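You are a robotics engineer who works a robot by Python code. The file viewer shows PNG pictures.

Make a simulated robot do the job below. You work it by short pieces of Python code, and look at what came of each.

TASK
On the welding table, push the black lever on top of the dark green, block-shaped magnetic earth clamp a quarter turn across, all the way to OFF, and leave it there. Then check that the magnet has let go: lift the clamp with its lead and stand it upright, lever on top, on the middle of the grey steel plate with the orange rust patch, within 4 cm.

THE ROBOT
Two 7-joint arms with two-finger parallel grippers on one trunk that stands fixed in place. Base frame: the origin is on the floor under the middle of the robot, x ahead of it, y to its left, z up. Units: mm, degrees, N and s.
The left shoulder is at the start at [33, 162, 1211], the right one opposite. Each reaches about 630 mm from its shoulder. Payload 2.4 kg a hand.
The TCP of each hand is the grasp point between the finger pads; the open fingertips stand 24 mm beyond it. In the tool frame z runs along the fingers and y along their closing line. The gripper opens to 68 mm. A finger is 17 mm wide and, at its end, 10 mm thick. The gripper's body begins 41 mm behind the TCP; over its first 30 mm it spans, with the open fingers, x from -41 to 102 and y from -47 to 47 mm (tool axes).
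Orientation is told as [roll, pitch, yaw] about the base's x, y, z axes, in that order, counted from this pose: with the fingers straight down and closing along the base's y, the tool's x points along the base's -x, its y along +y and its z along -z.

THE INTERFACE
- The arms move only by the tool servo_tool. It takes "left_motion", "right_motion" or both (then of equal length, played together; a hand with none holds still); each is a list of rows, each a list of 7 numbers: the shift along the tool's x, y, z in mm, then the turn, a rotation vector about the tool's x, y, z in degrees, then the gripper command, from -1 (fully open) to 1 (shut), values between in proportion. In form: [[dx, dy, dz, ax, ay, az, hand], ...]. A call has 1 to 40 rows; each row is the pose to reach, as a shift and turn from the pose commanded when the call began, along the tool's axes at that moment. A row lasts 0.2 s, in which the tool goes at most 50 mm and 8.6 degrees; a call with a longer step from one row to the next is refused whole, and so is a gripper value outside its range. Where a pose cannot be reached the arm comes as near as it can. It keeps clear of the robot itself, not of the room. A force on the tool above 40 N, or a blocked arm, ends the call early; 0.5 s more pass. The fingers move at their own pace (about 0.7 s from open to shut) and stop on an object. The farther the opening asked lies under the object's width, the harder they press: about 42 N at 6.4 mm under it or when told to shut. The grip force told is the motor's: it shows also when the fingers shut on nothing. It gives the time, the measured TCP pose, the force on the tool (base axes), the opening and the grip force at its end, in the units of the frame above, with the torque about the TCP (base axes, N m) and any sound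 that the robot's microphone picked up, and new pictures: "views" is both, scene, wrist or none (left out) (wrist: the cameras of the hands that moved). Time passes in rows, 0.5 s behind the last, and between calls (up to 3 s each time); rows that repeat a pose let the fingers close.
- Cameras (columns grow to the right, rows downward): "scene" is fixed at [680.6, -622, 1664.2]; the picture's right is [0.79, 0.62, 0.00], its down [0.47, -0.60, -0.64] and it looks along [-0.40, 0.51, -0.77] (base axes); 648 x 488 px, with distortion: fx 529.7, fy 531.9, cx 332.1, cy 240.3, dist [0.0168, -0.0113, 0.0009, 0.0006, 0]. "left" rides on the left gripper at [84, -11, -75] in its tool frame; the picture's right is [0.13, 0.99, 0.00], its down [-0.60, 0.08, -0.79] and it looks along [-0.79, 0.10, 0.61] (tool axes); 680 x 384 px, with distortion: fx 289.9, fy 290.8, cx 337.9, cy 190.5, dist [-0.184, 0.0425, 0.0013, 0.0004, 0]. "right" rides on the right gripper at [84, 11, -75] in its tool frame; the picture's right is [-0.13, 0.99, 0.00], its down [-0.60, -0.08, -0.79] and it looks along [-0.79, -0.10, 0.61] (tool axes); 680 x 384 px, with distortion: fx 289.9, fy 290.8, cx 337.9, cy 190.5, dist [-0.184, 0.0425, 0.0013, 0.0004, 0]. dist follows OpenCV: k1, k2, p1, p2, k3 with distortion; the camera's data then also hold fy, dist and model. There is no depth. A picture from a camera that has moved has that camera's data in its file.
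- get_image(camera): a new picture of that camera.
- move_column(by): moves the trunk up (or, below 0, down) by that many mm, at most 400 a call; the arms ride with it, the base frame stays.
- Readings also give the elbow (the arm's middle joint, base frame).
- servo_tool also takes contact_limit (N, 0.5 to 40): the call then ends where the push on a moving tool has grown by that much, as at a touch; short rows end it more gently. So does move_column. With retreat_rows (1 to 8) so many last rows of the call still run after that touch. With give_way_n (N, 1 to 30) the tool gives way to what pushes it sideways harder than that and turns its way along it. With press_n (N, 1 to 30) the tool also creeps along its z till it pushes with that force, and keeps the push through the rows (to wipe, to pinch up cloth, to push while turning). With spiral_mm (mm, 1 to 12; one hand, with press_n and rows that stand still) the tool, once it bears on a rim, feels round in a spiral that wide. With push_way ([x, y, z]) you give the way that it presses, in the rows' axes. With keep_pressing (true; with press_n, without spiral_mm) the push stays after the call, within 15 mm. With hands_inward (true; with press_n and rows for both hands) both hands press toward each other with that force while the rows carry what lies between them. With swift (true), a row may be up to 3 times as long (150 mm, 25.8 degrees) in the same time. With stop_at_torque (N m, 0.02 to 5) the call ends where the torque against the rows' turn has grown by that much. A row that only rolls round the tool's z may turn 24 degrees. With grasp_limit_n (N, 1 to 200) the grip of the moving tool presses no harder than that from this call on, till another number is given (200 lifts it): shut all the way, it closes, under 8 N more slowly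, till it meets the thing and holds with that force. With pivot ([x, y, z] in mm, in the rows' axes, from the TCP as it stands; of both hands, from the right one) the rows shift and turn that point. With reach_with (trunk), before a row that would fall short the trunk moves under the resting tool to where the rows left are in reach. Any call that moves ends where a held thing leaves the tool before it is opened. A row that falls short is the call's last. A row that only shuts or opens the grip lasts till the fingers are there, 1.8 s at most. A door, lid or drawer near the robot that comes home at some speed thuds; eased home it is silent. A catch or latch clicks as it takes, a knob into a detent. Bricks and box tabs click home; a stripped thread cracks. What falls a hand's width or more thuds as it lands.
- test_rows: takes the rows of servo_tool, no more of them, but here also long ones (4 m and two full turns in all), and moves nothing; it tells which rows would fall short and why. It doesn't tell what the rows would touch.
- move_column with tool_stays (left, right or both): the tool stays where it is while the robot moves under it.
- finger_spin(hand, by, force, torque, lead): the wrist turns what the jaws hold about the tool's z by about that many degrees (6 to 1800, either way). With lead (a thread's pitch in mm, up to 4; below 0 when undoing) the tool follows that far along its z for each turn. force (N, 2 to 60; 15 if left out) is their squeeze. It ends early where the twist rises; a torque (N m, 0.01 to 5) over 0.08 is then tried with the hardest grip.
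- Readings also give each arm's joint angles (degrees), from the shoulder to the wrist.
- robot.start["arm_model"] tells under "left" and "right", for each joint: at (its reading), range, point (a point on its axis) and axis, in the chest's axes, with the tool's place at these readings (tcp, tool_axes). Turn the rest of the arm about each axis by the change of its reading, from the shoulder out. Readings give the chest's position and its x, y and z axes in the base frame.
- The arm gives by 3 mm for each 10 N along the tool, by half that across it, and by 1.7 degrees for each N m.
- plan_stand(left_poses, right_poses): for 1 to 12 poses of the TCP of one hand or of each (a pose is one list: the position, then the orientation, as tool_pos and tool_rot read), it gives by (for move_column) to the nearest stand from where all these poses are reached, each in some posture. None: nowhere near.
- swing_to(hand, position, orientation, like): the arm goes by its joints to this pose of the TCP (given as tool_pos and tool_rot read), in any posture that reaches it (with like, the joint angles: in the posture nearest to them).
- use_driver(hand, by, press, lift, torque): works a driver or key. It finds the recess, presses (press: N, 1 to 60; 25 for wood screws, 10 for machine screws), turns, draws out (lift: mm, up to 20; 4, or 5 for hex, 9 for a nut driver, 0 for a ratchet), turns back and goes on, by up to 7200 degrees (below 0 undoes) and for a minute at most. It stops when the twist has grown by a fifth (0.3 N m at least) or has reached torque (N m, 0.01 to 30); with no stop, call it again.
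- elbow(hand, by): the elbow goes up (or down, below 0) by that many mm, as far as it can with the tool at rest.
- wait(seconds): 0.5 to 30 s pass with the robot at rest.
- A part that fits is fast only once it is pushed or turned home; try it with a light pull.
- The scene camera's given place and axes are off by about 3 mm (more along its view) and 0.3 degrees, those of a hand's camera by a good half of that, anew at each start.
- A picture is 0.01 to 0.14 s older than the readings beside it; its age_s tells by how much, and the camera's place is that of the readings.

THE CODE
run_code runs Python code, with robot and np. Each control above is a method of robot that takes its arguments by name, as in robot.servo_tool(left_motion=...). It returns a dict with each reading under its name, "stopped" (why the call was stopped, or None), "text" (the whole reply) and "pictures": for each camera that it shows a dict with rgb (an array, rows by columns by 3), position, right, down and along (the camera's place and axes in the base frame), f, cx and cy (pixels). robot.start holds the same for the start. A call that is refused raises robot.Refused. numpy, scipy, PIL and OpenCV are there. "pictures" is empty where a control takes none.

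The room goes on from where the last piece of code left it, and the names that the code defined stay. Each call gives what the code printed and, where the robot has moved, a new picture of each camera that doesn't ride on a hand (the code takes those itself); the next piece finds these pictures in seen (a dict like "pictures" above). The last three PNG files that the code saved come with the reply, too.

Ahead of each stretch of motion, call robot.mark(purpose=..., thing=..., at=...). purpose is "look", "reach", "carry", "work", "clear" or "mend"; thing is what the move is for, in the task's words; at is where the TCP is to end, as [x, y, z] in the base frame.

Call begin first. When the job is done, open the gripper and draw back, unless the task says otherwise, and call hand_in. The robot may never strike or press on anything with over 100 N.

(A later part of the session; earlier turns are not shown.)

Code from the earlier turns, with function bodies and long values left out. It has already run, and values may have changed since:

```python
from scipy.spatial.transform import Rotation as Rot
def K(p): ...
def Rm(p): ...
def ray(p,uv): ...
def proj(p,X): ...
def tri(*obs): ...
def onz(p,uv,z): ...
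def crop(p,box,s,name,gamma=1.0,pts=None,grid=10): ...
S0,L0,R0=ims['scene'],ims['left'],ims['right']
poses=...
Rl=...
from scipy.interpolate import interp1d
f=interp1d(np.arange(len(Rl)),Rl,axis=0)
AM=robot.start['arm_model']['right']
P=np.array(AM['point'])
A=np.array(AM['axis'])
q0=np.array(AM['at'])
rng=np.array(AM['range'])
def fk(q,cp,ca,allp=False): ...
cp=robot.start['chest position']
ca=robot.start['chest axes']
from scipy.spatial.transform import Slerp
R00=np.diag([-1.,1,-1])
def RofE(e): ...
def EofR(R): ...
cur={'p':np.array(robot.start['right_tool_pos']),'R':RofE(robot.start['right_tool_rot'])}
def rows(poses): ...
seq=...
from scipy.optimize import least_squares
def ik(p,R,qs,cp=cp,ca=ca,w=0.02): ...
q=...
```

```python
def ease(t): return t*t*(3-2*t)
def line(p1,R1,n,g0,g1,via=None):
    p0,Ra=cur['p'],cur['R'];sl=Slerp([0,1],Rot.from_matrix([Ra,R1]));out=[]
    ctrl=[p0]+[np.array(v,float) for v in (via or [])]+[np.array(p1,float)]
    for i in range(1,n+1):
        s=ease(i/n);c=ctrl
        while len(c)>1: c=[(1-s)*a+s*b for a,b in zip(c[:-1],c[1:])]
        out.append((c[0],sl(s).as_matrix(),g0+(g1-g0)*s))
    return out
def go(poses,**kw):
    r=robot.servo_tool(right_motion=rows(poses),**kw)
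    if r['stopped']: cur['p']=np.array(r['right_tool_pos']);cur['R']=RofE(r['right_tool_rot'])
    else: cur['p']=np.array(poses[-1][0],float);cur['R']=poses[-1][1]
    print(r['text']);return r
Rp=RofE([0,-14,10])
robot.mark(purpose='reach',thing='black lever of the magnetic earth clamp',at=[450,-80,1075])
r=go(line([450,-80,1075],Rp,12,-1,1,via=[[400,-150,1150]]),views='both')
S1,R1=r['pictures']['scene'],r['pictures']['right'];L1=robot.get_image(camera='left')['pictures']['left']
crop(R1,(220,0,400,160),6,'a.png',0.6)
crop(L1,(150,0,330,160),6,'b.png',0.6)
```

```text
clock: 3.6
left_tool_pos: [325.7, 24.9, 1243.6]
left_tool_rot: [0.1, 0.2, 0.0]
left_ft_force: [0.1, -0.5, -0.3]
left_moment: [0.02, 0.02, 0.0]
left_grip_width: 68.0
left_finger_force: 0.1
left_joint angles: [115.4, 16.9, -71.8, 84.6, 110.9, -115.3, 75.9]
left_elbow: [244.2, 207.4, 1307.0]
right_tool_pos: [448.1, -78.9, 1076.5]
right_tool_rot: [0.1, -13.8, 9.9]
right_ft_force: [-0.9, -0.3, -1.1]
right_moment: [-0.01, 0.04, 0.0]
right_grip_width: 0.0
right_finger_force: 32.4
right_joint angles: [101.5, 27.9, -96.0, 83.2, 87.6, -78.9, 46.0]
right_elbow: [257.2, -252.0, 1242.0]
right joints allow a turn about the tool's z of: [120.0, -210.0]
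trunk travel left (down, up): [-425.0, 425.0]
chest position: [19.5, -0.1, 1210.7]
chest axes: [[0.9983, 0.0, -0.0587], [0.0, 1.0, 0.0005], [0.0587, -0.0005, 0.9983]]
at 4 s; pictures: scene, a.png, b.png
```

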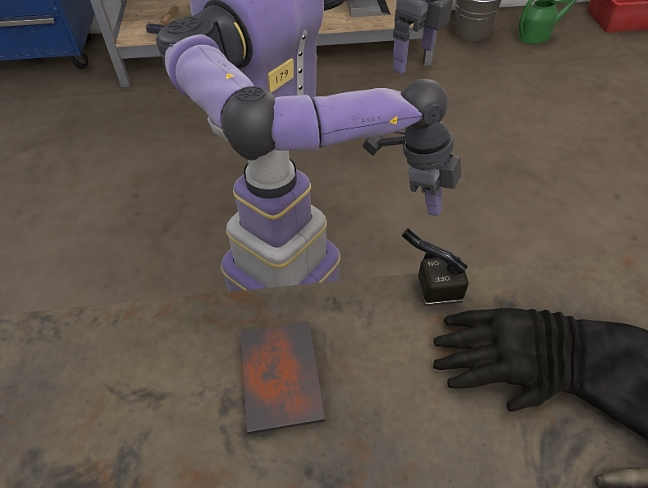

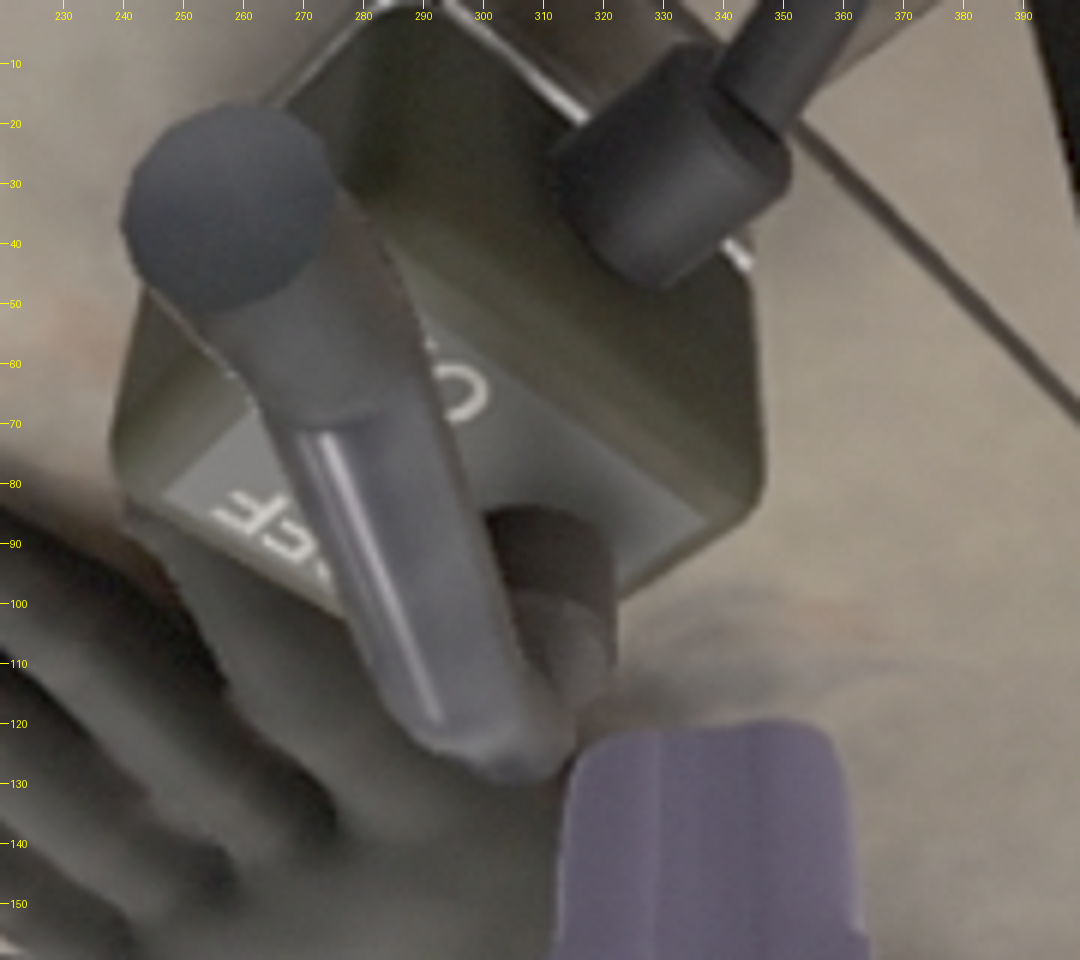

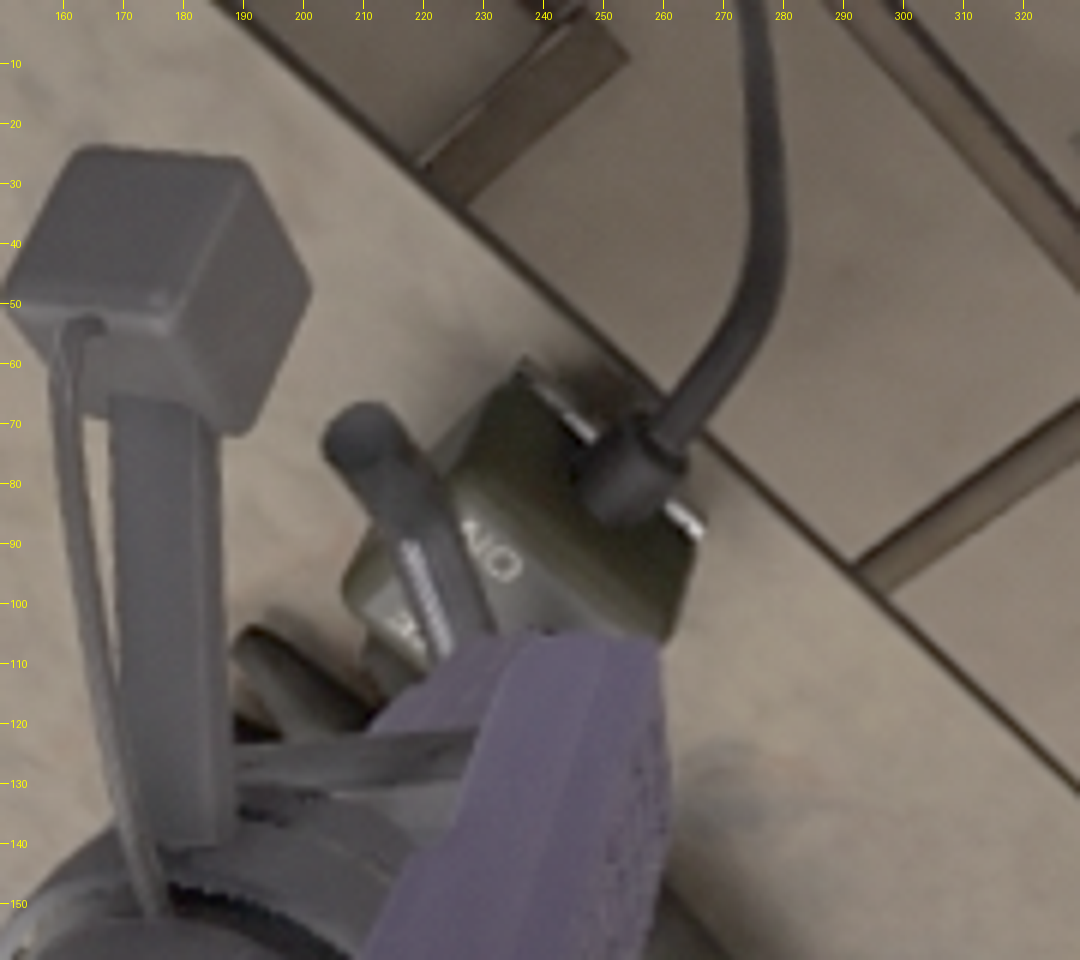

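```python
print('tip',tri((S1,(404.7,231.7)),(R1,(257.5,33.7))), tri((L1,(210.3,72.2)),(R1,(257.5,33.7))))
print('O',tri((S1,(436,262.7)),(R1,(295.5,65))), tri((L1,(233.5,93.3)),(R1,(295.5,65))))
print('F',tri((S1,(436.7,278.8)),(R1,(261.5,85))))
print('bend1',tri((S1,(417.5,243.3)),(R1,(275,58))))
print('bend2',tri((S1,(447,256.3)),(R1,(295,114))))
print('hub base',tri((S1,(453.8,267.5)),(R1,(310.5,91.5))))
print('tail',tri((S1,(463,268.5)),(R1,(305,120))))
for z in (975,977,979):
    print(z,[onz(R1,uv,z) for uv in [(246.3,81.7),(337.8,86.3),(293,53),(258,62),(310.5,91.5)]])
# fit rounded box to silhouette points in each camera
def box_sd(X,par):
    cx,cy,yaw,a,b,zt,rr=par;c,s=np.cos(np.radians(yaw)),np.sin(np.radians(yaw))
    zb=921;d=X-np.array([cx,cy,(zt+zb)/2]);l=np.stack([d[:,0]*c+d[:,1]*s,-d[:,0]*s+d[:,1]*c,d[:,2]],1)
    q=np.abs(l)-np.array([a-rr,b-rr,(zt-zb)/2-rr]);return np.linalg.norm(np.maximum(q,0),axis=1)+np.minimum(q.max(1),0)-rr
silR=[(243.5,48),(240.5,61),(238,72),(238.2,78.5),(241.5,83),(255,91.5),(274,102),(324,99.5),(335,92),(344.5,85),(347,78),(346,64),(345,52),(270,14),(278,5),(300,7),(313,17.5)]
silS=[(418.2,275),(419.5,268),(421.5,261.5),(425,258.2),(436,257),(465.5,273),(467.5,282),(465.5,290),(463,296.5),(455,299.2),(440,300.5),(428,301.4),(422,291),(419,282)]
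silL=[(206.6,97.5),(209.5,91),(222,73.8),(230,66),(265.8,91),(263.5,100),(261.3,106),(212,104.5),(219,110.5),(243,68.3),(262,86.5)]
ts=np.linspace(100,1100,4000)
def res(x):
    par=x[:7];out=[]
    for p,pts,off,w in ((R1,silR,np.zeros(2),2),(S1,silS,x[7:9],1),(L0,silL,x[9:11],1)):
        for uv in pts:
            o,d=ray(p,np.array(uv)+off);out.append(w*box_sd(o+ts[:,None]*d,par).min())
    cx,cy,yaw,a,b,zt,rr=par;u=np.array([np.cos(np.radians(yaw)),np.sin(np.radians(yaw)),0]);v=np.array([-u[1],u[0],0]);c=np.array([cx,cy,zt])
    out+=list(proj(R1,c-u*(a-rr)-v*(b-rr))[0]-(246.3,81.7))+list(proj(R1,c+u*(a-rr)+v*(b-rr))[0]-(337.8,86.3))
    return np.r_[out,x[7:]*0.4]
s=least_squares(res,[506,-104,44,34,27,977,6,0,0,0,0],diff_step=1e-4);print(s.x.round(1),s.fun.round(1))
```

```text
tip (array([ 428.4, -112.7, 1021. ]), [array([-0.9,  0.3]), array([2.8, 2.6])]) (array([ 426.5, -113.3, 1020.5]), [array([-0.4,  0.6]), array([ 0.8, -1.8])])
O (array([ 487.6, -102.2,  976. ]), [array([-1.1,  0.5]), array([2.2, 2. ])]) (array([ 484.4, -103.2,  976.9]), [array([-0.2,  0.3]), array([ 0.3, -0.6])])
F (array([ 505.4, -128.9,  976.1]), [array([-0.8,  0.3]), array([1.4, 1.2])])
bend1 (array([ 453.2, -109.8, 1007.7]), [array([-0.6,  0.3]), array([1.5, 1.4])])
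bend2 (array([ 503.3, -102.7, 1005.6]), [array([-0.9,  0.5]), array([1.8, 1.6])])
hub base (array([515.1, -92.6, 975. ]), [array([-1.2,  0.8]), array([2.3, 2. ])])
tail (array([531.2, -97.1, 989.8]), [array([-1.3,  0.9]), array([2.4, 2.1])])
975 [array([ 501.4, -140.6,  975. ]), array([507.2, -74. , 975. ]), array([ 476.3, -104.6,  975. ]), array([ 483.3, -128.8,  975. ]), array([512.8, -94.3, 975. ])]
977 [array([ 499.4, -139.9,  977. ]), array([505.1, -74.2, 977. ]), array([ 474.7, -104.4,  977. ]), array([ 481.6, -128.2,  977. ]), array([510.7, -94.2, 977. ])]
979 [array([ 497.4, -139.2,  979. ]), array([503. , -74.3, 979. ]), array([ 473. , -104.2,  979. ]), array([ 479.8, -127.7,  979. ]), array([508.5, -94.1, 979. ])]
[ 5.083e+02 -1.080e+02  4.510e+01  3.340e+01  2.960e+01  9.714e+02
  7.500e+00 -9.000e-01  4.100e+00  6.000e-01  7.000e-01] [-0.3 -0.1  0.   0.  -0.1  1.   0.6 -0.2 -0.4 -0.5  0.5  0.4  0.1 -0.3
  0.5 -0.4  0.  -0.4 -0.2 -1.2  0.2  0.3  0.4 -0.8  0.  -0.2  0.3 -0.2
 -0.5  0.2  1.  -0.3 -0.1  0.5  0.5  0.2  0.6 -0.  -0.7  0.1  0.2 -1.4
 -0.1  0.7 -0.5  0.  -0.4  1.7  0.2  0.3]
at 4 s; pictures: none, as the robot has not moved
```

```python
np.set_printoptions(suppress=True,linewidth=160)
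def box_sd(X,par):
    cx,cy,yaw,a,b,zb,rr=par;c,s=np.cos(np.radians(yaw)),np.sin(np.radians(yaw))
    zt=976;d=X-np.array([cx,cy,(zt+zb)/2]);l=np.stack([d[:,0]*c+d[:,1]*s,-d[:,0]*s+d[:,1]*c,d[:,2]],1)
    q=np.abs(l)-np.array([a-rr,b-rr,(zt-zb)/2-rr]);return np.linalg.norm(np.maximum(q,0),axis=1)+np.minimum(q.max(1),0)-rr
def res(x):
    par=x[:7];out=[]
    for p,pts,off,w in ((R1,silR,np.zeros(2),2),(S1,silS,x[7:9],1),(L0,silL,x[9:11],1)):
        for uv in pts:
            o,d=ray(p,np.array(uv)+off);out.append(w*box_sd(o+ts[:,None]*d,par).min())
    cx,cy,yaw,a,b,zb,rr=par;u=np.array([np.cos(np.radians(yaw)),np.sin(np.radians(yaw)),0]);v=np.array([-u[1],u[0],0]);c=np.array([cx,cy,976])
    out+=list(proj(R1,c-u*(a-rr)-v*(b-rr))[0]-(246.3,81.7))+list(proj(R1,c+u*(a-rr)+v*(b-rr))[0]-(337.8,86.3))
    return np.r_[out,x[7:]*0.4]
s=least_squares(res,[504,-106,44,34,27,922,6,0.1,0.1,0.1,0.1]);print(s.x.round(1),s.fun.round(1))
def circ(c,r,n=40): return [np.array(c)+r*np.array([np.cos(t),np.sin(t),0]) for t in np.linspace(0,2*np.pi,n)]
hub=np.array([512.5,-95.5])
lev=[onz(R1,(257.5,33.7),1020.8),onz(R1,(275,58),1007.5),onz(R1,(295,114),1005.5),onz(R1,(305,120),990)];print(lev)
ov=[circ([*hub,976],8.5),circ([*hub,988],8.5),lev]
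crop(R1,(220,0,400,160),6,'a.png',0.5,pts=ov)
crop(S1,(390,215,490,315),9,'b.png',0.5,pts=ov)
crop(R1,(270,70,350,140),14,'c.png',0.45)
```

```text
[ 504.  -107.4   45.3   32.8   29.   926.5    7.6   -2.5    0.7   -0.1    0.2] [-0.6 -0.5 -0.4 -0.4 -0.6  0.4  0.2 -0.7 -0.9 -0.9 -0.  -0.1 -0.4 -0.7 -0.1 -0.6 -0.3  0.3  0.5 -0.4  1.1  1.2  1.3  0.2  1.   0.7  0.9  0.4  0.1  0.7  1.4
  0.1  0.2  0.7  0.6  0.5  0.9  0.3 -0.4  0.4  0.5 -1.2  0.1  1.1 -0.7  0.3 -1.   0.3 -0.1  0.1]
[array([ 427.2, -113.8, 1020.8]), array([ 452.4, -110.5, 1007.5]), array([ 501.7, -103.8, 1005.5]), array([528.3, -98.8, 990. ])]
at 4 s; pictures: a.png, b.png, c.png
```

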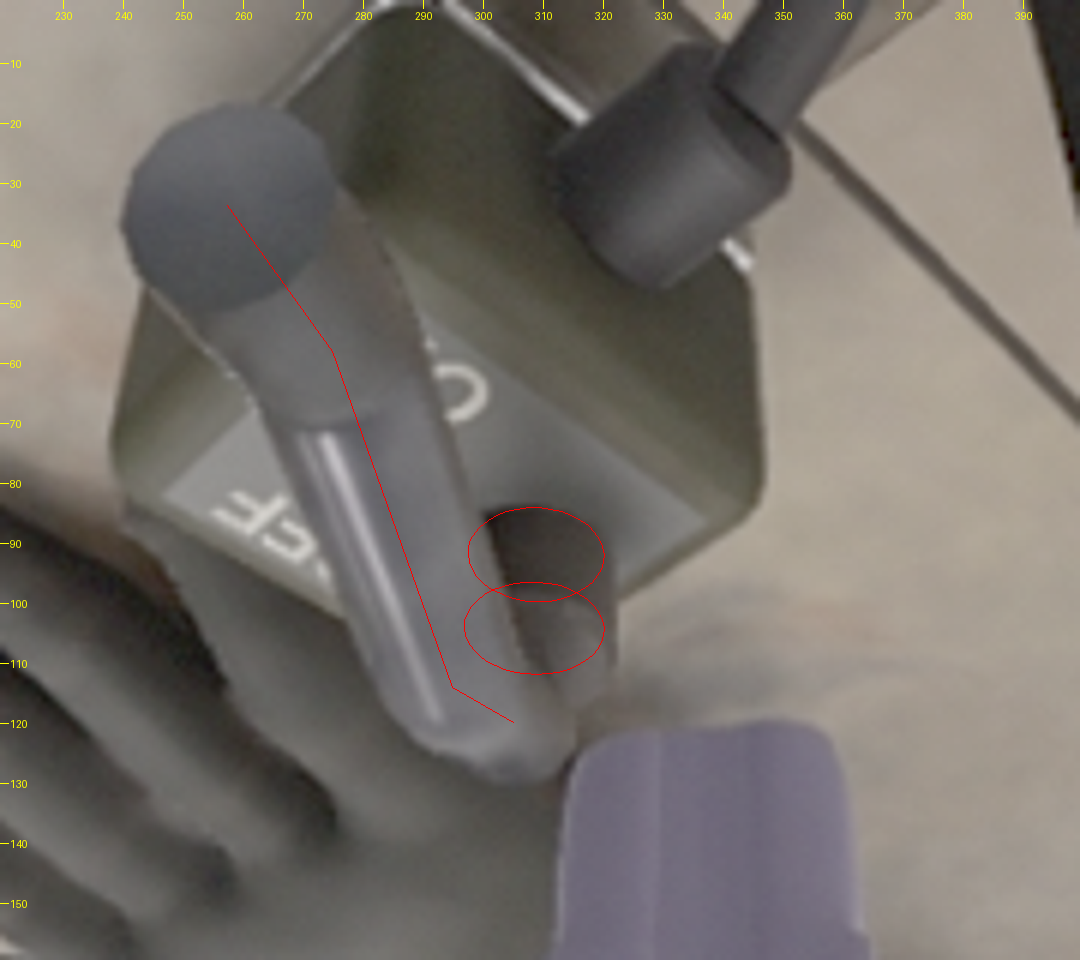

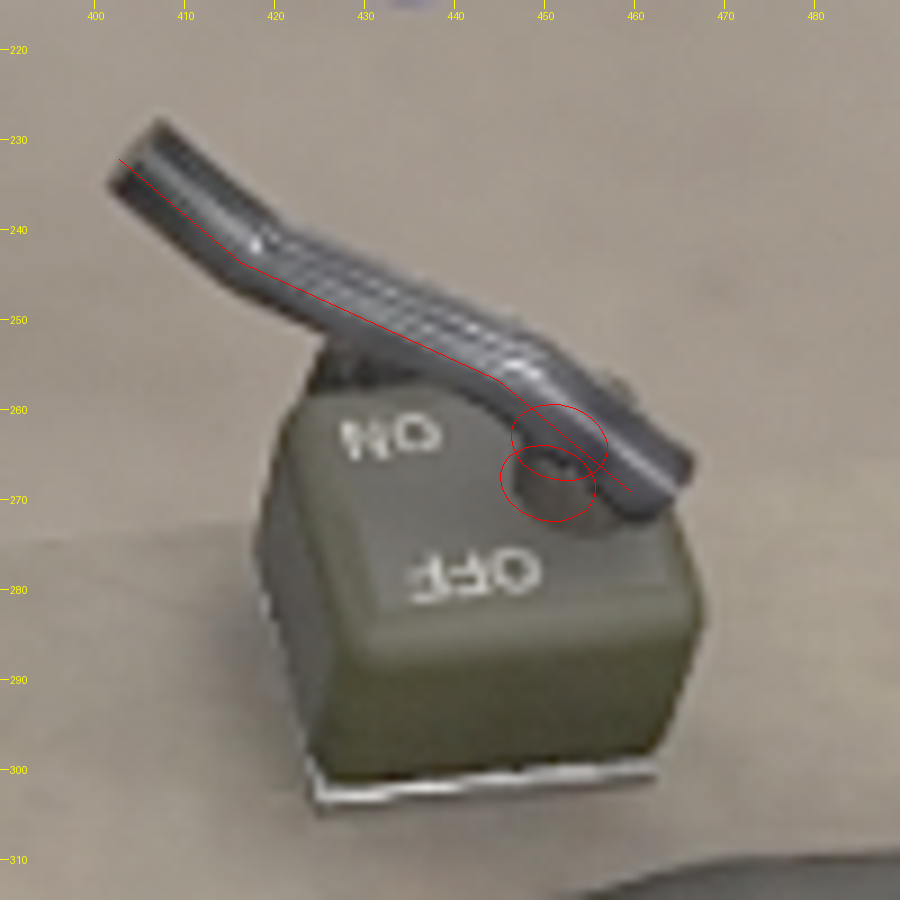

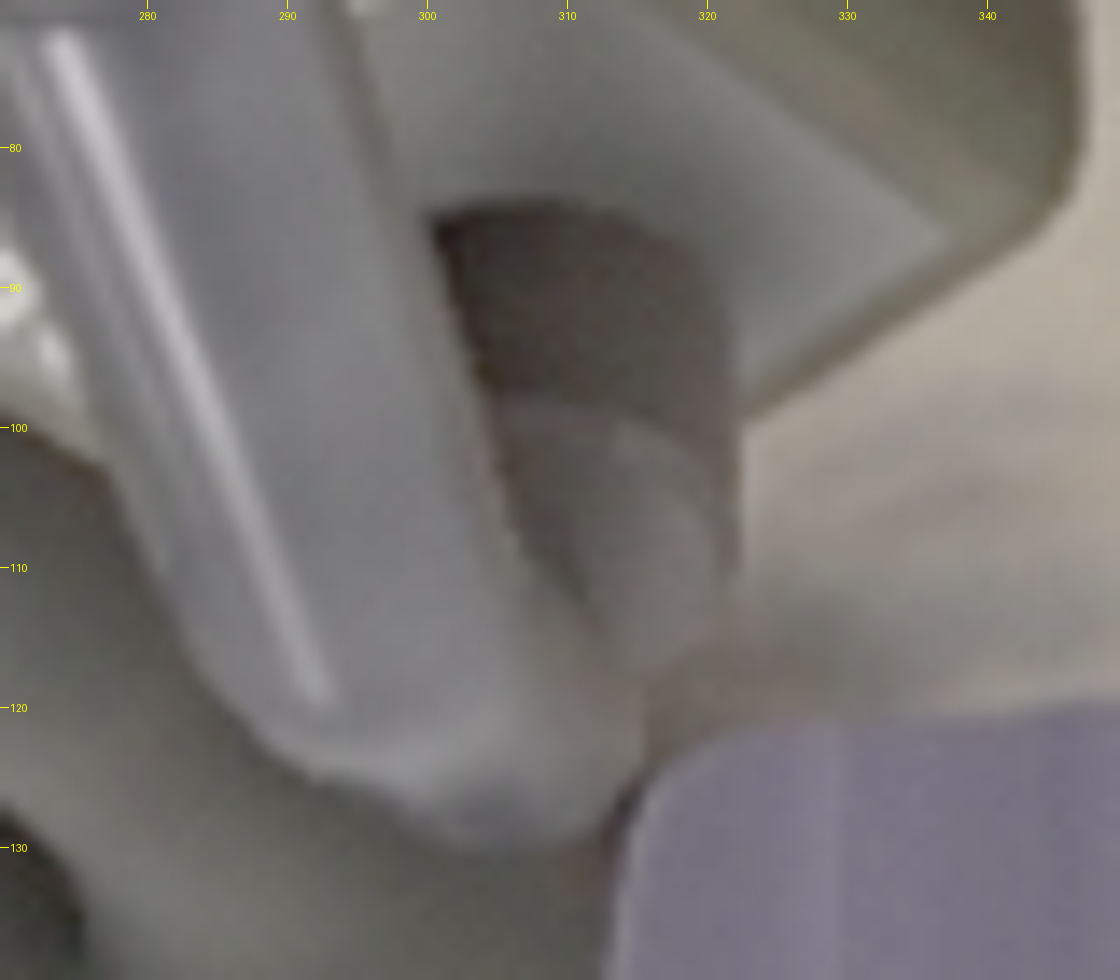

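```python
hub=np.array([514.5,-95.3,0]);c0=np.array([443,-104.3,1012.]);ct=np.array([-8.5,-10,12])
def rotz(X,a,h=None):
    h=hub if h is None else h
    return (np.array(X)-h)@Rot.from_euler('z',a,degrees=True).as_matrix().T+h
def pushp(a): return rotz(c0,a)-Rp@ct
print(pushp(-7),pushp(55),pushp(90))
r=None
robot.mark(purpose='reach',thing='black lever of the magnetic earth clamp',at=pushp(-7).round().tolist())
r=go(line(pushp(-7),Rp,5,1,1))
if not r['stopped'] and np.linalg.norm(r['right_ft_force'])<4:
    robot.mark(purpose='work',thing='black lever of the magnetic earth clamp',at=pushp(55).round().tolist())
    r=go([(pushp(a),Rp,1) for a in np.linspace(-7,55,19)[1:]],contact_limit=25,views='both')
    S2,R2=r['pictures']['scene'],r['pictures']['right'];L2=robot.get_image(camera='left')['pictures']['left']
    ov=[circ([*hub[:2],976],10),rotz(lev,55)]
    crop(R2,(220,0,520,220),4,'a.png',0.6,pts=ov,grid=20)
    crop(S2,(370,200,500,330),7,'b.png',0.6,pts=ov)
    crop(L2,(150,0,330,160),5,'c.png',0.6,pts=ov)
```

```text
[ 429.71847018  -87.60745706 1021.5872126 ] [ 468.14399731 -151.11975884 1021.5872126 ] [ 510.78234411 -158.88819975 1021.5872126 ]
clock: 4.9
left_tool_pos: [325.8, 24.9, 1243.6]
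left_tool_rot: [0.1, 0.2, 0.0]
left_ft_force: [0.9, -0.7, 0.2]
left_moment: [0.02, -0.04, 0.01]
left_grip_width: 68.0
left_finger_force: 0.0
left_joint angles: [115.4, 16.9, -71.8, 84.6, 110.9, -115.3, 75.9]
left_elbow: [244.2, 207.4, 1307.0]
right_tool_pos: [427.2, -84.8, 1021.3]
right_tool_rot: [0.1, -13.9, 9.9]
right_ft_force: [-0.1, 0.5, -0.7]
right_moment: [0.02, 0.0, -0.02]
right_grip_width: 0.0
right_finger_force: 32.5
right_joint angles: [96.4, 32.1, -100.9, 92.2, 81.2, -71.8, 52.5]
right_elbow: [250.7, -267.3, 1215.8]
right joints allow a turn about the tool's z of: [120.0, -220.0]
trunk travel left (down, up): [-425.0, 425.0]
chest position: [19.4, -0.2, 1210.8]
chest axes: [[0.9983, 0.0, -0.0586], [0.0, 1.0, 0.0006], [0.0586, -0.0006, 0.9983]]
clock: 9.2
left_tool_pos: [325.9, 24.5, 1243.6]
left_tool_rot: [0.1, 0.2, 0.0]
left_ft_force: [-0.6, 0.3, 0.2]
left_moment: [0.01, -0.03, -0.01]
left_grip_width: 68.0
left_finger_force: 0.1
left_joint angles: [115.4, 16.9, -71.8, 84.6, 110.9, -115.3, 75.9]
left_elbow: [244.2, 207.4, 1307.0]
right_tool_pos: [466.0, -149.2, 1021.8]
right_tool_rot: [0.1, -13.8, 9.9]
right_ft_force: [-0.1, 0.4, 0.1]
right_moment: [0.01, -0.01, 0.02]
right_grip_width: 0.0
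right_finger_force: 32.6
right_joint angles: [94.7, 36.6, -98.7, 79.0, 84.9, -70.8, 34.0]
right_elbow: [238.9, -283.3, 1214.9]
right joints allow a turn about the tool's z of: [140.0, -200.0]
trunk travel left (down, up): [-425.0, 425.0]
chest position: [19.6, -0.5, 1210.8]
chest axes: [[0.9983, 0.0001, -0.0588], [0.0, 1.0, 0.0008], [0.0588, -0.0008, 0.9983]]
at 9 s; pictures: scene, a.png, b.png, c.png
```

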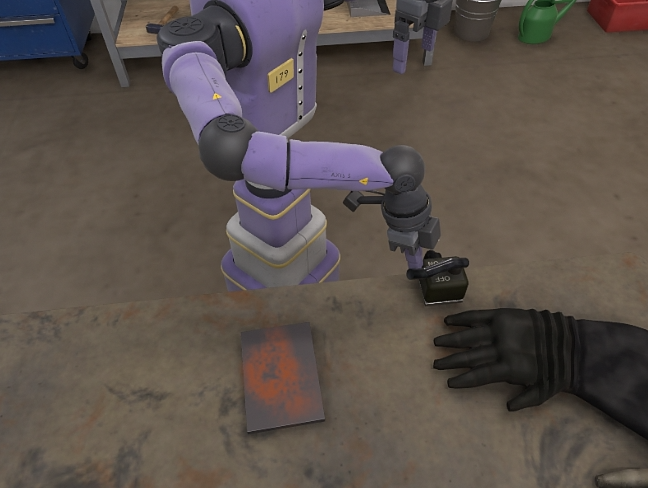

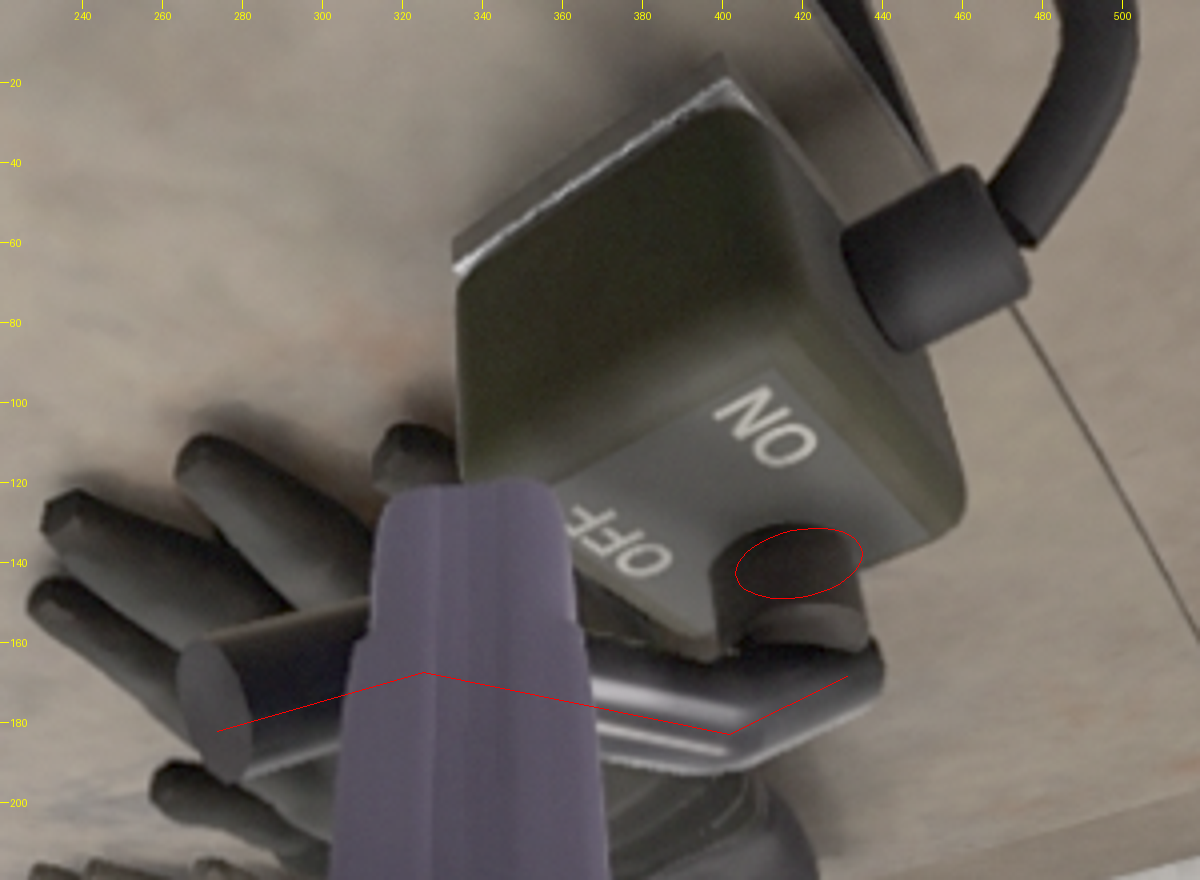

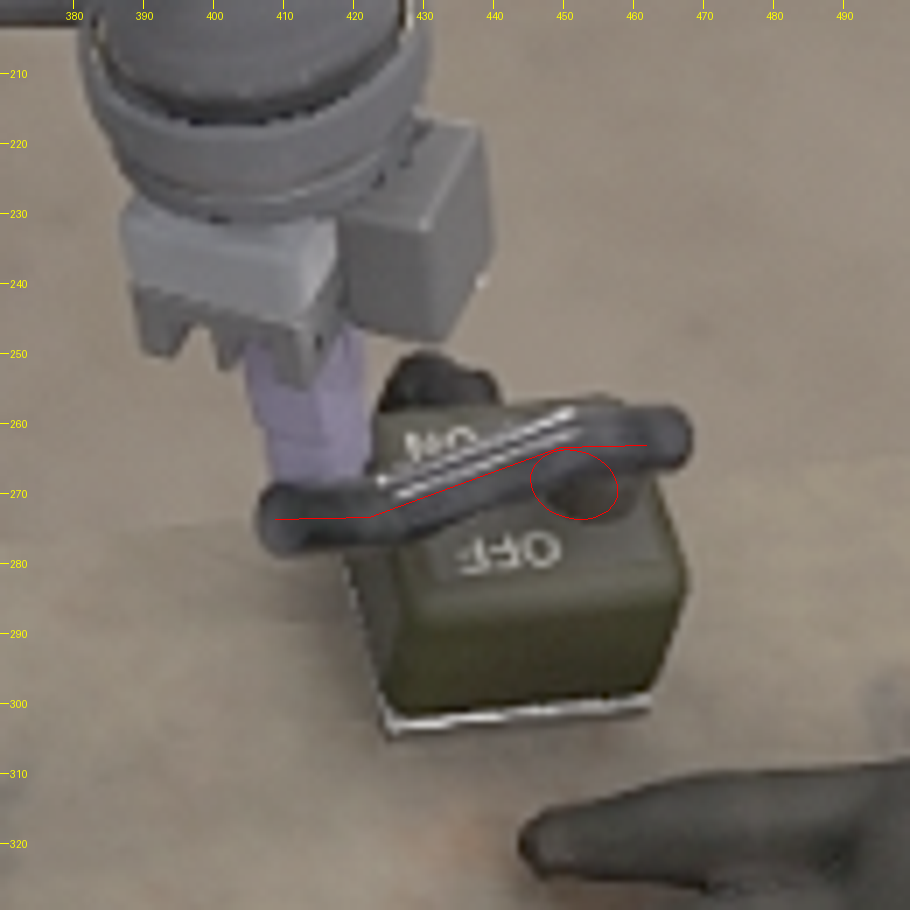

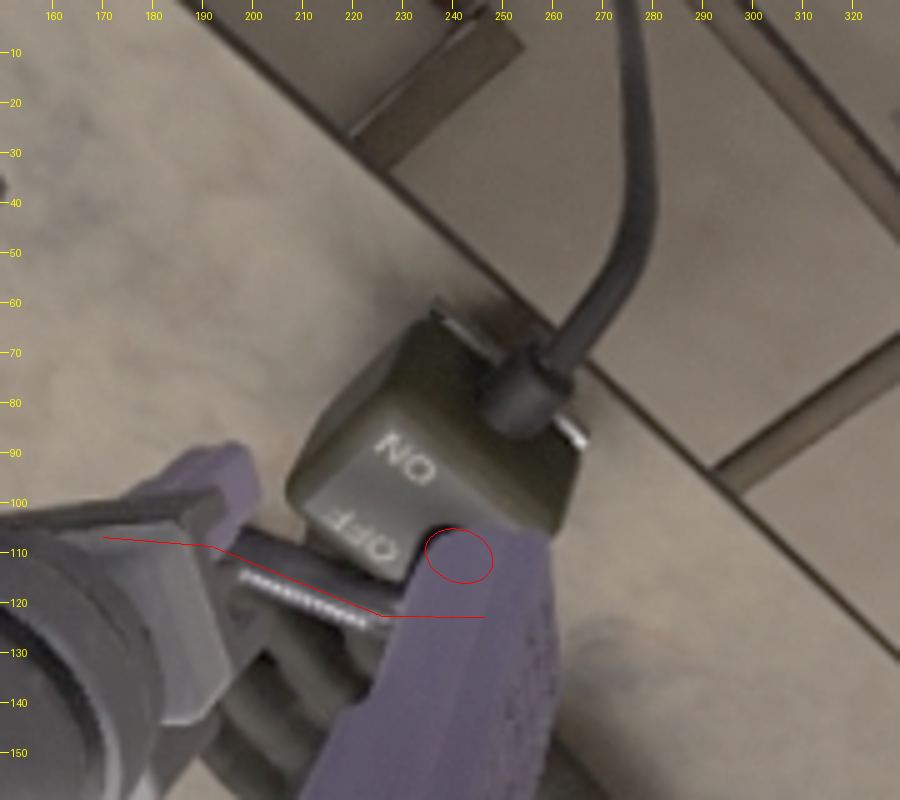

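```python
robot.mark(purpose='work',thing='black lever of the magnetic earth clamp',at=pushp(90).round().tolist())
r=go([(pushp(a),Rp,1) for a in np.linspace(55,90,14)[1:]],contact_limit=4,views='both')
S3,R3=r['pictures']['scene'],r['pictures']['right'];L3=robot.get_image(camera='left')['pictures']['left']
ov=[circ([*hub[:2],976],10),rotz(lev,90)]
crop(R3,(260,0,560,220),4,'a.png',0.6,pts=ov,grid=20)
crop(S3,(370,200,500,330),7,'b.png',0.6,pts=ov)
crop(L3,(150,0,330,160),5,'c.png',0.6,pts=ov)
```

```text
clock: 12.1
left_tool_pos: [325.4, 24.7, 1243.7]
left_tool_rot: [0.1, 0.1, 0.0]
left_ft_force: [0.1, -1.0, 0.2]
left_moment: [0.02, 0.0, -0.01]
left_grip_width: 68.0
left_finger_force: 0.1
left_joint angles: [115.4, 16.9, -71.8, 84.7, 110.9, -115.3, 76.0]
left_elbow: [244.2, 207.4, 1307.0]
right_tool_pos: [508.8, -159.1, 1023.5]
right_tool_rot: [0.1, -13.7, 9.9]
right_ft_force: [-0.9, -0.5, 0.5]
right_moment: [-0.04, 0.05, 0.01]
right_grip_width: 0.0
right_finger_force: 32.3
right_joint angles: [92.5, 27.2, -96.0, 56.0, 88.4, -71.3, 19.8]
right_elbow: [258.0, -249.2, 1207.1]
right joints allow a turn about the tool's z of: [150.0, -190.0]
trunk travel left (down, up): [-425.0, 425.0]
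chest position: [19.3, -0.3, 1210.8]
chest axes: [[0.9983, 0.0, -0.0586], [0.0, 1.0, 0.0007], [0.0586, -0.0007, 0.9983]]
heard: click
at 12 s; pictures: scene, a.png, b.png, c.png
```

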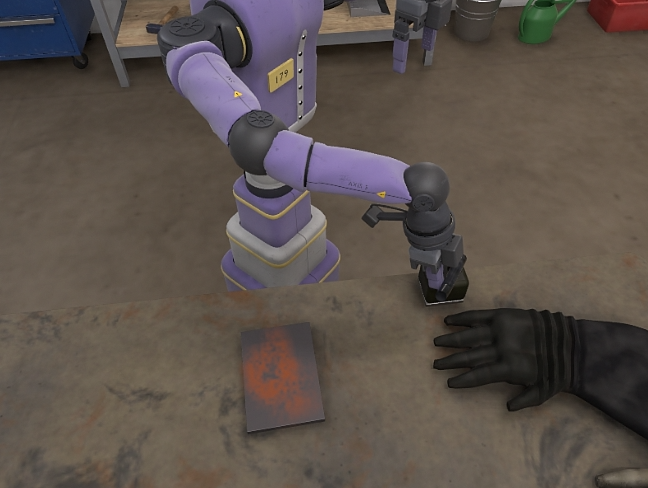

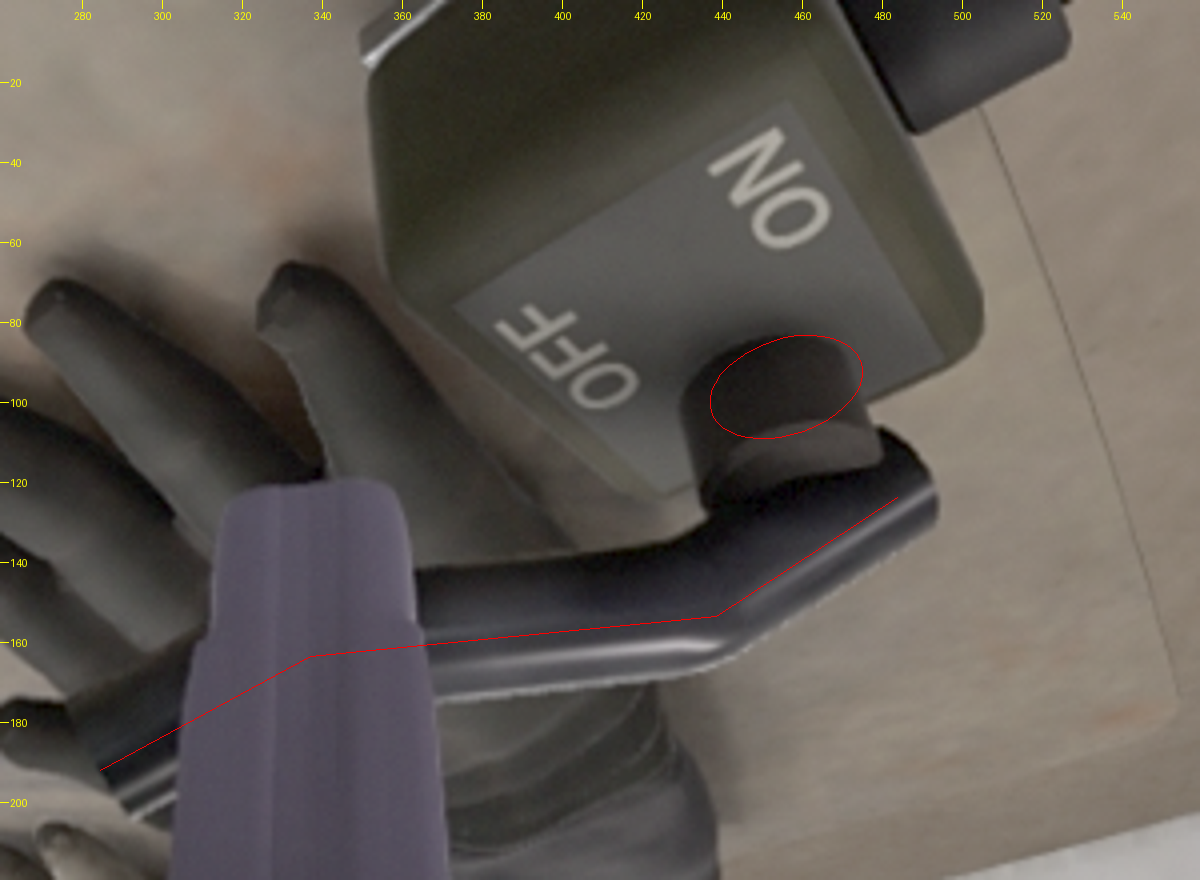

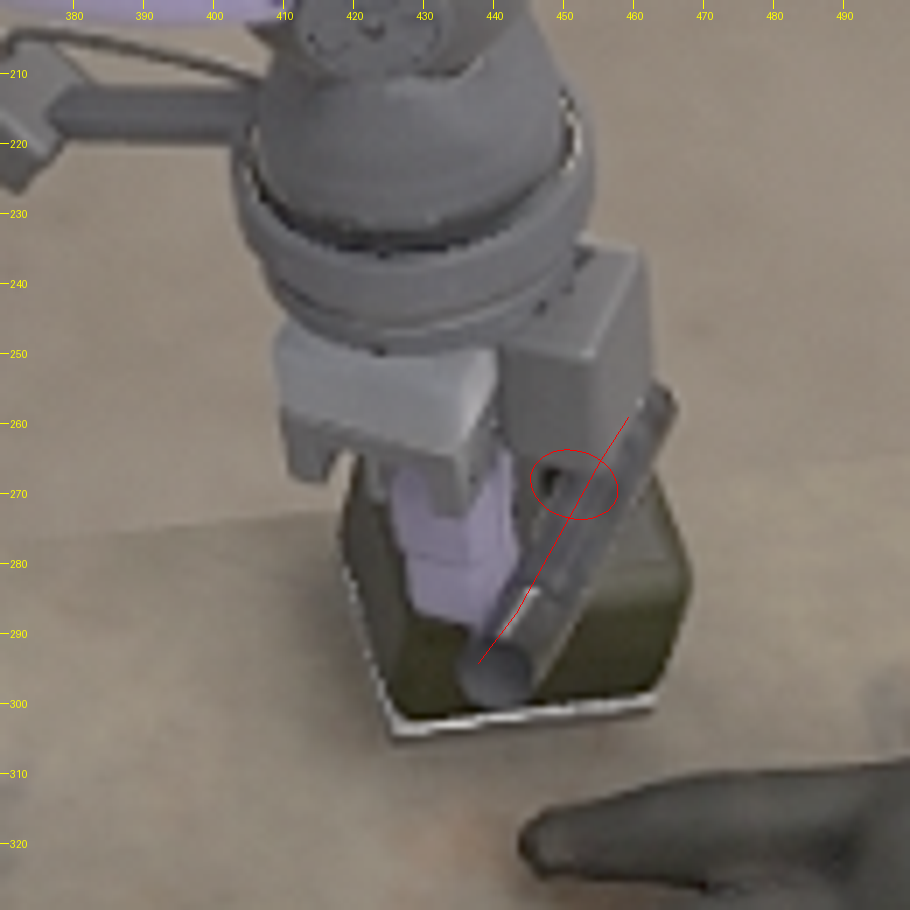

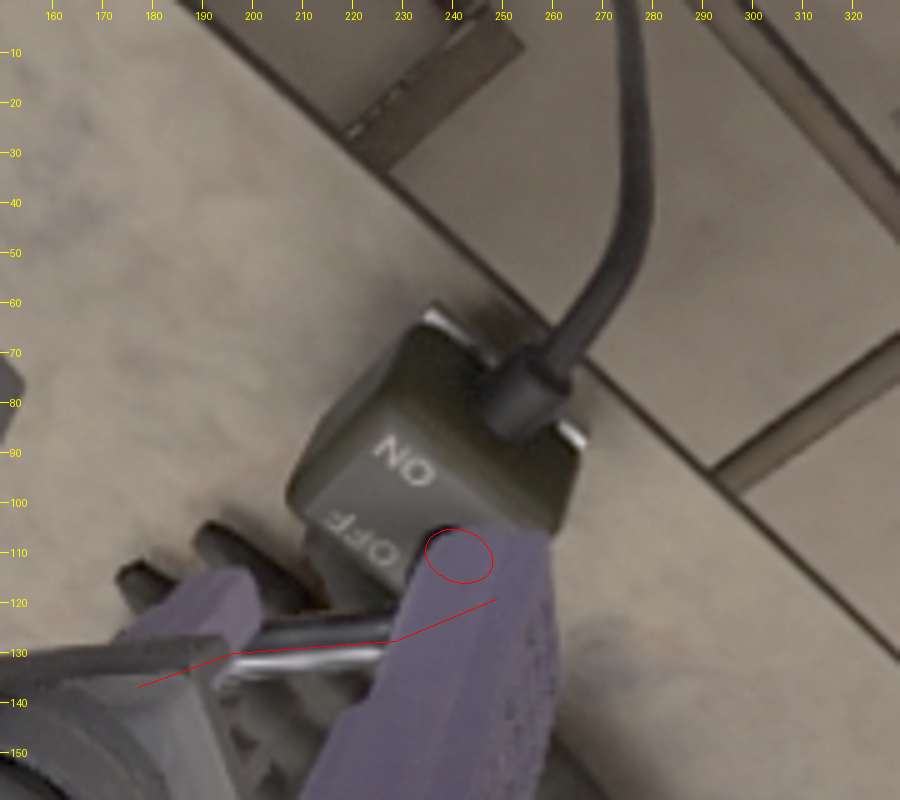

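```python
print('R2 top corners',[onz(R2,uv,976) for uv in [(412.5,92),(451,134.5),(392.5,158.5)]])
print('tri corner +u out',tri((R1,(337.8,86.3)),(R2,(451,134.5)),(R3,(495.8,89.3))))
print('tri O',tri((R1,(295.5,65)),(R2,(415.3,110.5))))
cs=np.array([onz(R3,uv,976) for uv in [(456.3,24),(495.8,89.3),(425,122),(372.3,75.3)]]);print(cs,cs.mean(0))
for i in range(4):
    d=cs[(i+1)%4]-cs[i];print(np.linalg.norm(d).round(1),np.degrees(np.arctan2(d[1],d[0])).round(1))
print('base',[onz(R2,uv,918.5) for uv in [(399.8,12.3),(332.3,59.5)]],onz(R3,(349,8),918.5))
# gland: cylinder along v
def frame(c,yaw):
    u=np.array([np.cos(np.radians(yaw)),np.sin(np.radians(yaw)),0]);return np.array([c[0],c[1],0.]),u,np.array([-u[1],u[0],0])
C,U,V=frame([503.7,-107.2],45.2)
ts=np.linspace(80,400,2000)
def gl(x):
    u0,z0,rr,ve=x;out=[]
    for p,pts in ((R2,[(433,55.5),(446,48),(459,41),(450,86.5),(463,81),(475,74.5),(465,43),(476,67)]),(R1,[(314,22),(324,14),(333,7),(333,45.5),(342,38.5),(350,31)]),(R3,[(492,32),(505,25),(523,15.5),(527,8)])):
        for uv in pts:
            o,d=ray(p,uv);X=o+ts[:,None]*d-C;a=np.hypot(X@U-u0,X[:,2]-z0)-rr;b=np.maximum(X@V-ve,20-X@V)
            out.append((np.hypot(np.maximum(a,0),np.maximum(b,0))+np.minimum(np.maximum(a,b),0)).min())
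    return out
s=least_squares(gl,[0.1,945,10,48]);print(s.x.round(1),np.round(s.fun,1))
lv=rotz(lev,90);print(np.c_[(lv-C)@U,(lv-C)@V,lv[:,2]].round(1))
```

```text
R2 top corners [array([ 471.2, -111.7,  976. ]), array([506.8, -76.9, 976. ]), array([ 536.8, -107.8,  976. ])]
tri corner +u out (array([509.3, -74.3, 973.6]), [array([-0.6,  0.6]), array([ 1.5, -0.8]), array([-1.1,  0.2])])
tri O (array([ 489.8, -104.2,  971.9]), [array([-0.2,  0.4]), array([ 0.2, -0.5])])
[[ 472.2 -112.   976. ]
 [ 506.7  -75.9  976. ]
 [ 536.8 -105.4  976. ]
 [ 502.4 -141.5  976. ]] [ 504.525 -108.7    976.   ]
49.9 46.3
42.1 -44.4
49.9 -133.6
42.2 135.7
base [array([ 464.3, -110.8,  918.5]), array([ 502.1, -149.1,  918.5])] [ 504.2 -149.   918.5]
[  0.6 947.2  10.5  48.4] [ 0.   0.1  0.  -0.2  0.3 -0.   0.3 -0.2  0.1 -0.2 -0.1  0.2  0.1 -0.4  0.  -0.1 -0.1 -0. ]
[[ -32.9  -73.9 1020.8]
 [ -17.3  -53.8 1007.5]
 [  13.   -14.3 1005.5]
 [  28.3    8.   990. ]]
at 12 s; pictures: none, as the robot has not moved
```

```python
C,U,V=frame([505.2,-108.2],46.0)
lvw=rotz(lev,90)+np.array([1,-0.5,0])
lp=np.concatenate([np.linspace(a,b,15) for a,b in zip(lvw[:-1],lvw[1:])])
gp=np.array([C+V*v+[0,0,947] for v in np.linspace(29,48,6)])
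def boxes(w):
    return [((-8.5,w/2,-30),(8.5,w/2+12,24)),((-8.5,-w/2-12,-30),(8.5,-w/2,24)),((-11,w/2-5,-50),(11,w/2+14,-28)),((-11,-w/2-14,-50),(11,-w/2+5,-28)),((-20,-41,-80),(20,41,-41)),((-41,-20,-90),(-18,20,-41)),((-40,-40,-170),(40,40,-80)),((60,-8,-110),(108,30,-58))]
def dist(p,R,w,X):
    L=(X-p)@R;return min(np.linalg.norm(np.maximum(np.maximum(np.array(a)-L,L-np.array(b)),0),axis=1).min() for a,b in boxes(w))
uu,zz=np.meshgrid(np.arange(-25,25.1,.5),np.arange(934,968,.5));F=C+uu.ravel()[:,None]*U+np.c_[0*zz.ravel(),0*zz.ravel(),zz.ravel()]
for th in (20,25,30,35,40,45):
    R=RofE([0,-th,46]);best=None
    for ut in np.arange(-24,6,1.):
        for zt in np.arange(936,966,1.):
            p=C+U*ut+[0,0,zt]-R[:,2]*24
            dg=dist(p,R,60,gp)-10.5
            if dg<2: continue
            dl=min(dist(p,R,68,lp),dist(p,R,56,lp))-7.7
            if dl<4: continue
            L=(F-p)@R;m=(abs(L[:,0])<8.5)&(L[:,2]<24)
            if best is None or m.sum()*.25>best[0]: best=(m.sum()*.25,ut,zt,round(dg,1),round(dl,1),uu.ravel()[m].mean().round(1) if m.any() else 0,p.round(1),(p+R@[108,0,-58])[2].round(),np.linalg.norm(p-166*R[:,2]-[33,-162,1211]).round())
    print(th,best)
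```

```text
20 (np.float64(223.75), np.float64(-21.0), np.float64(938.0), np.float64(3.8), np.float64(4.5), np.float64(-21.1), array([ 484.9, -129.2,  960.6]), np.float64(978.0), np.float64(423.0))
25 (np.float64(253.25), np.float64(-19.0), np.float64(936.0), np.float64(2.9), np.float64(7.1), np.float64(-20.6), array([ 485. , -129.2,  957.8]), np.float64(965.0), np.float64(416.0))
30 (np.float64(244.0), np.float64(-13.0), np.float64(954.0), np.float64(2.1), np.float64(5.0), np.float64(-16.9), array([ 487.8, -126.2,  974.8]), np.float64(971.0), np.float64(408.0))
35 (np.float64(252.5), np.float64(-12.0), np.float64(954.0), np.float64(2.1), np.float64(8.3), np.float64(-16.6), array([ 487.3, -126.7,  973.7]), np.float64(959.0), np.float64(403.0))
40 (np.float64(257.5), np.float64(-10.0), np.float64(955.0), np.float64(2.1), np.float64(10.5), np.float64(-15.5), array([ 487.5, -126.5,  973.4]), np.float64(948.0), np.float64(398.0))
45 (np.float64(265.0), np.float64(-12.0), np.float64(953.0), np.float64(2.2), np.float64(17.4), np.float64(-17.4), array([ 485.1, -129. ,  970. ]), np.float64(935.0), np.float64(394.0))
at 12 s; pictures: none, as the robot has not moved
```

```python
Rg=RofE([0,-40,46]);pg=C+U*-11+[0,0,954.5]-Rg[:,2]*24;pre=pg-Rg[:,2]*38
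off=cur['p']-np.array(r['right_tool_pos']);print(pg,pre,off)
path=line(pre+[2,-1.5,-.5],Rg,9,1,1,via=[[465,-160,1025]])
gs=[1,1,0.9,0.4,-0.2,-0.7,-1,-1,-1]
path=[(p,R,g) for (p,R,_),g in zip(path,gs)]
a,b=np.meshgrid(np.linspace(-31,31,32),np.linspace(-27,27,28));top=C+a.ravel()[:,None]*U+b.ravel()[:,None]*V+[0,0,976]
ok=True
for i,(p,R,g) in enumerate(path):
    w=34*(1-g);dl=dist(p,R,w,lp)-7.7;db=dist(p,R,w,top);print(p.round(),round(w),round(dl,1),round(db,1),round(dist(p,R,10,top),1))
    if i>1 and (dl<5 or db<4): ok=False
print(ok,robot.test_rows(right_motion=rows(path))['text'])
if ok:
    robot.mark(purpose='reach',thing='magnetic earth clamp',at=pg.round().tolist())
    r=go(path,views='both')
    S4,R4=r['pictures']['scene'],r['pictures']['right'];L4=robot.get_image(camera='left')['pictures']['left']
    rect=lambda a,b,z:[C+U*a*i+V*b*j+[0,0,z] for i,j in [(1,1),(1,-1),(-1,-1),(-1,1),(1,1)]]
    ov=[rect(25,21.1,975),rect(32,27,918.5)]
    crop(R4,(180,0,520,260),3,'a.png',0.6,pts=ov,grid=20)
    crop(S4,(350,200,500,330),7,'b.png',0.6)
    crop(L4,(150,0,330,160),5,'c.png',0.6,pts=ov)
```

```text
[ 486.84233088 -127.20992286  972.88506663] [ 469.87465473 -144.78046587 1001.99475547] [ 1.98234411  0.21180025 -1.9127874 ]
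[ 508. -159. 1022.] 0 2.1 20.5 20.5
[ 500. -159. 1022.] 0 8.1 21.1 20.9
[ 491. -158. 1022.] 3 14.6 22.1 21.7
[ 482. -157. 1020.] 20 19.1 21.7 22.4
[ 475. -155. 1016.] 41 20.1 19.7 21.2
[ 472. -152. 1012.] 58 18.3 16.8 18.1
[ 471. -150. 1007.] 68 15.6 13.3 13.7
[ 471. -147. 1003.] 68 13.8 10.4 9.8
[ 472. -146. 1001.] 68 13.0 9.3 8.1
True every row is in reach
clock: 14.8
left_tool_pos: [325.8, 24.3, 1243.6]
left_tool_rot: [0.1, 0.2, 0.0]
left_ft_force: [-0.1, 0.4, 0.0]
left_moment: [0.0, 0.01, 0.01]
left_grip_width: 68.0
left_finger_force: 0.1
left_joint angles: [115.7, 16.8, -71.7, 84.2, 111.0, -115.5, 75.7]
left_elbow: [248.9, 207.4, 1306.3]
right_tool_pos: [470.9, -144.1, 1001.7]
right_tool_rot: [0.0, -39.9, 46.0]
right_ft_force: [0.9, -0.7, 0.5]
right_moment: [0.0, -0.01, -0.01]
right_grip_width: 67.7
right_finger_force: 0.0
right_joint angles: [82.3, 50.8, -92.2, 87.4, 91.9, -39.7, -13.3]
right_elbow: [199.6, -330.0, 1176.7]
right joints allow a turn about the tool's z of: [190.0, -150.0]
trunk travel left (down, up): [-425.0, 425.0]
chest position: [19.2, -2.2, 1208.9]
chest axes: [[0.9982, 0.0001, -0.0593], [0.0, 1.0, 0.0012], [0.0593, -0.0012, 0.9982]]
at 15 s; pictures: scene, a.png, b.png, c.png
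```

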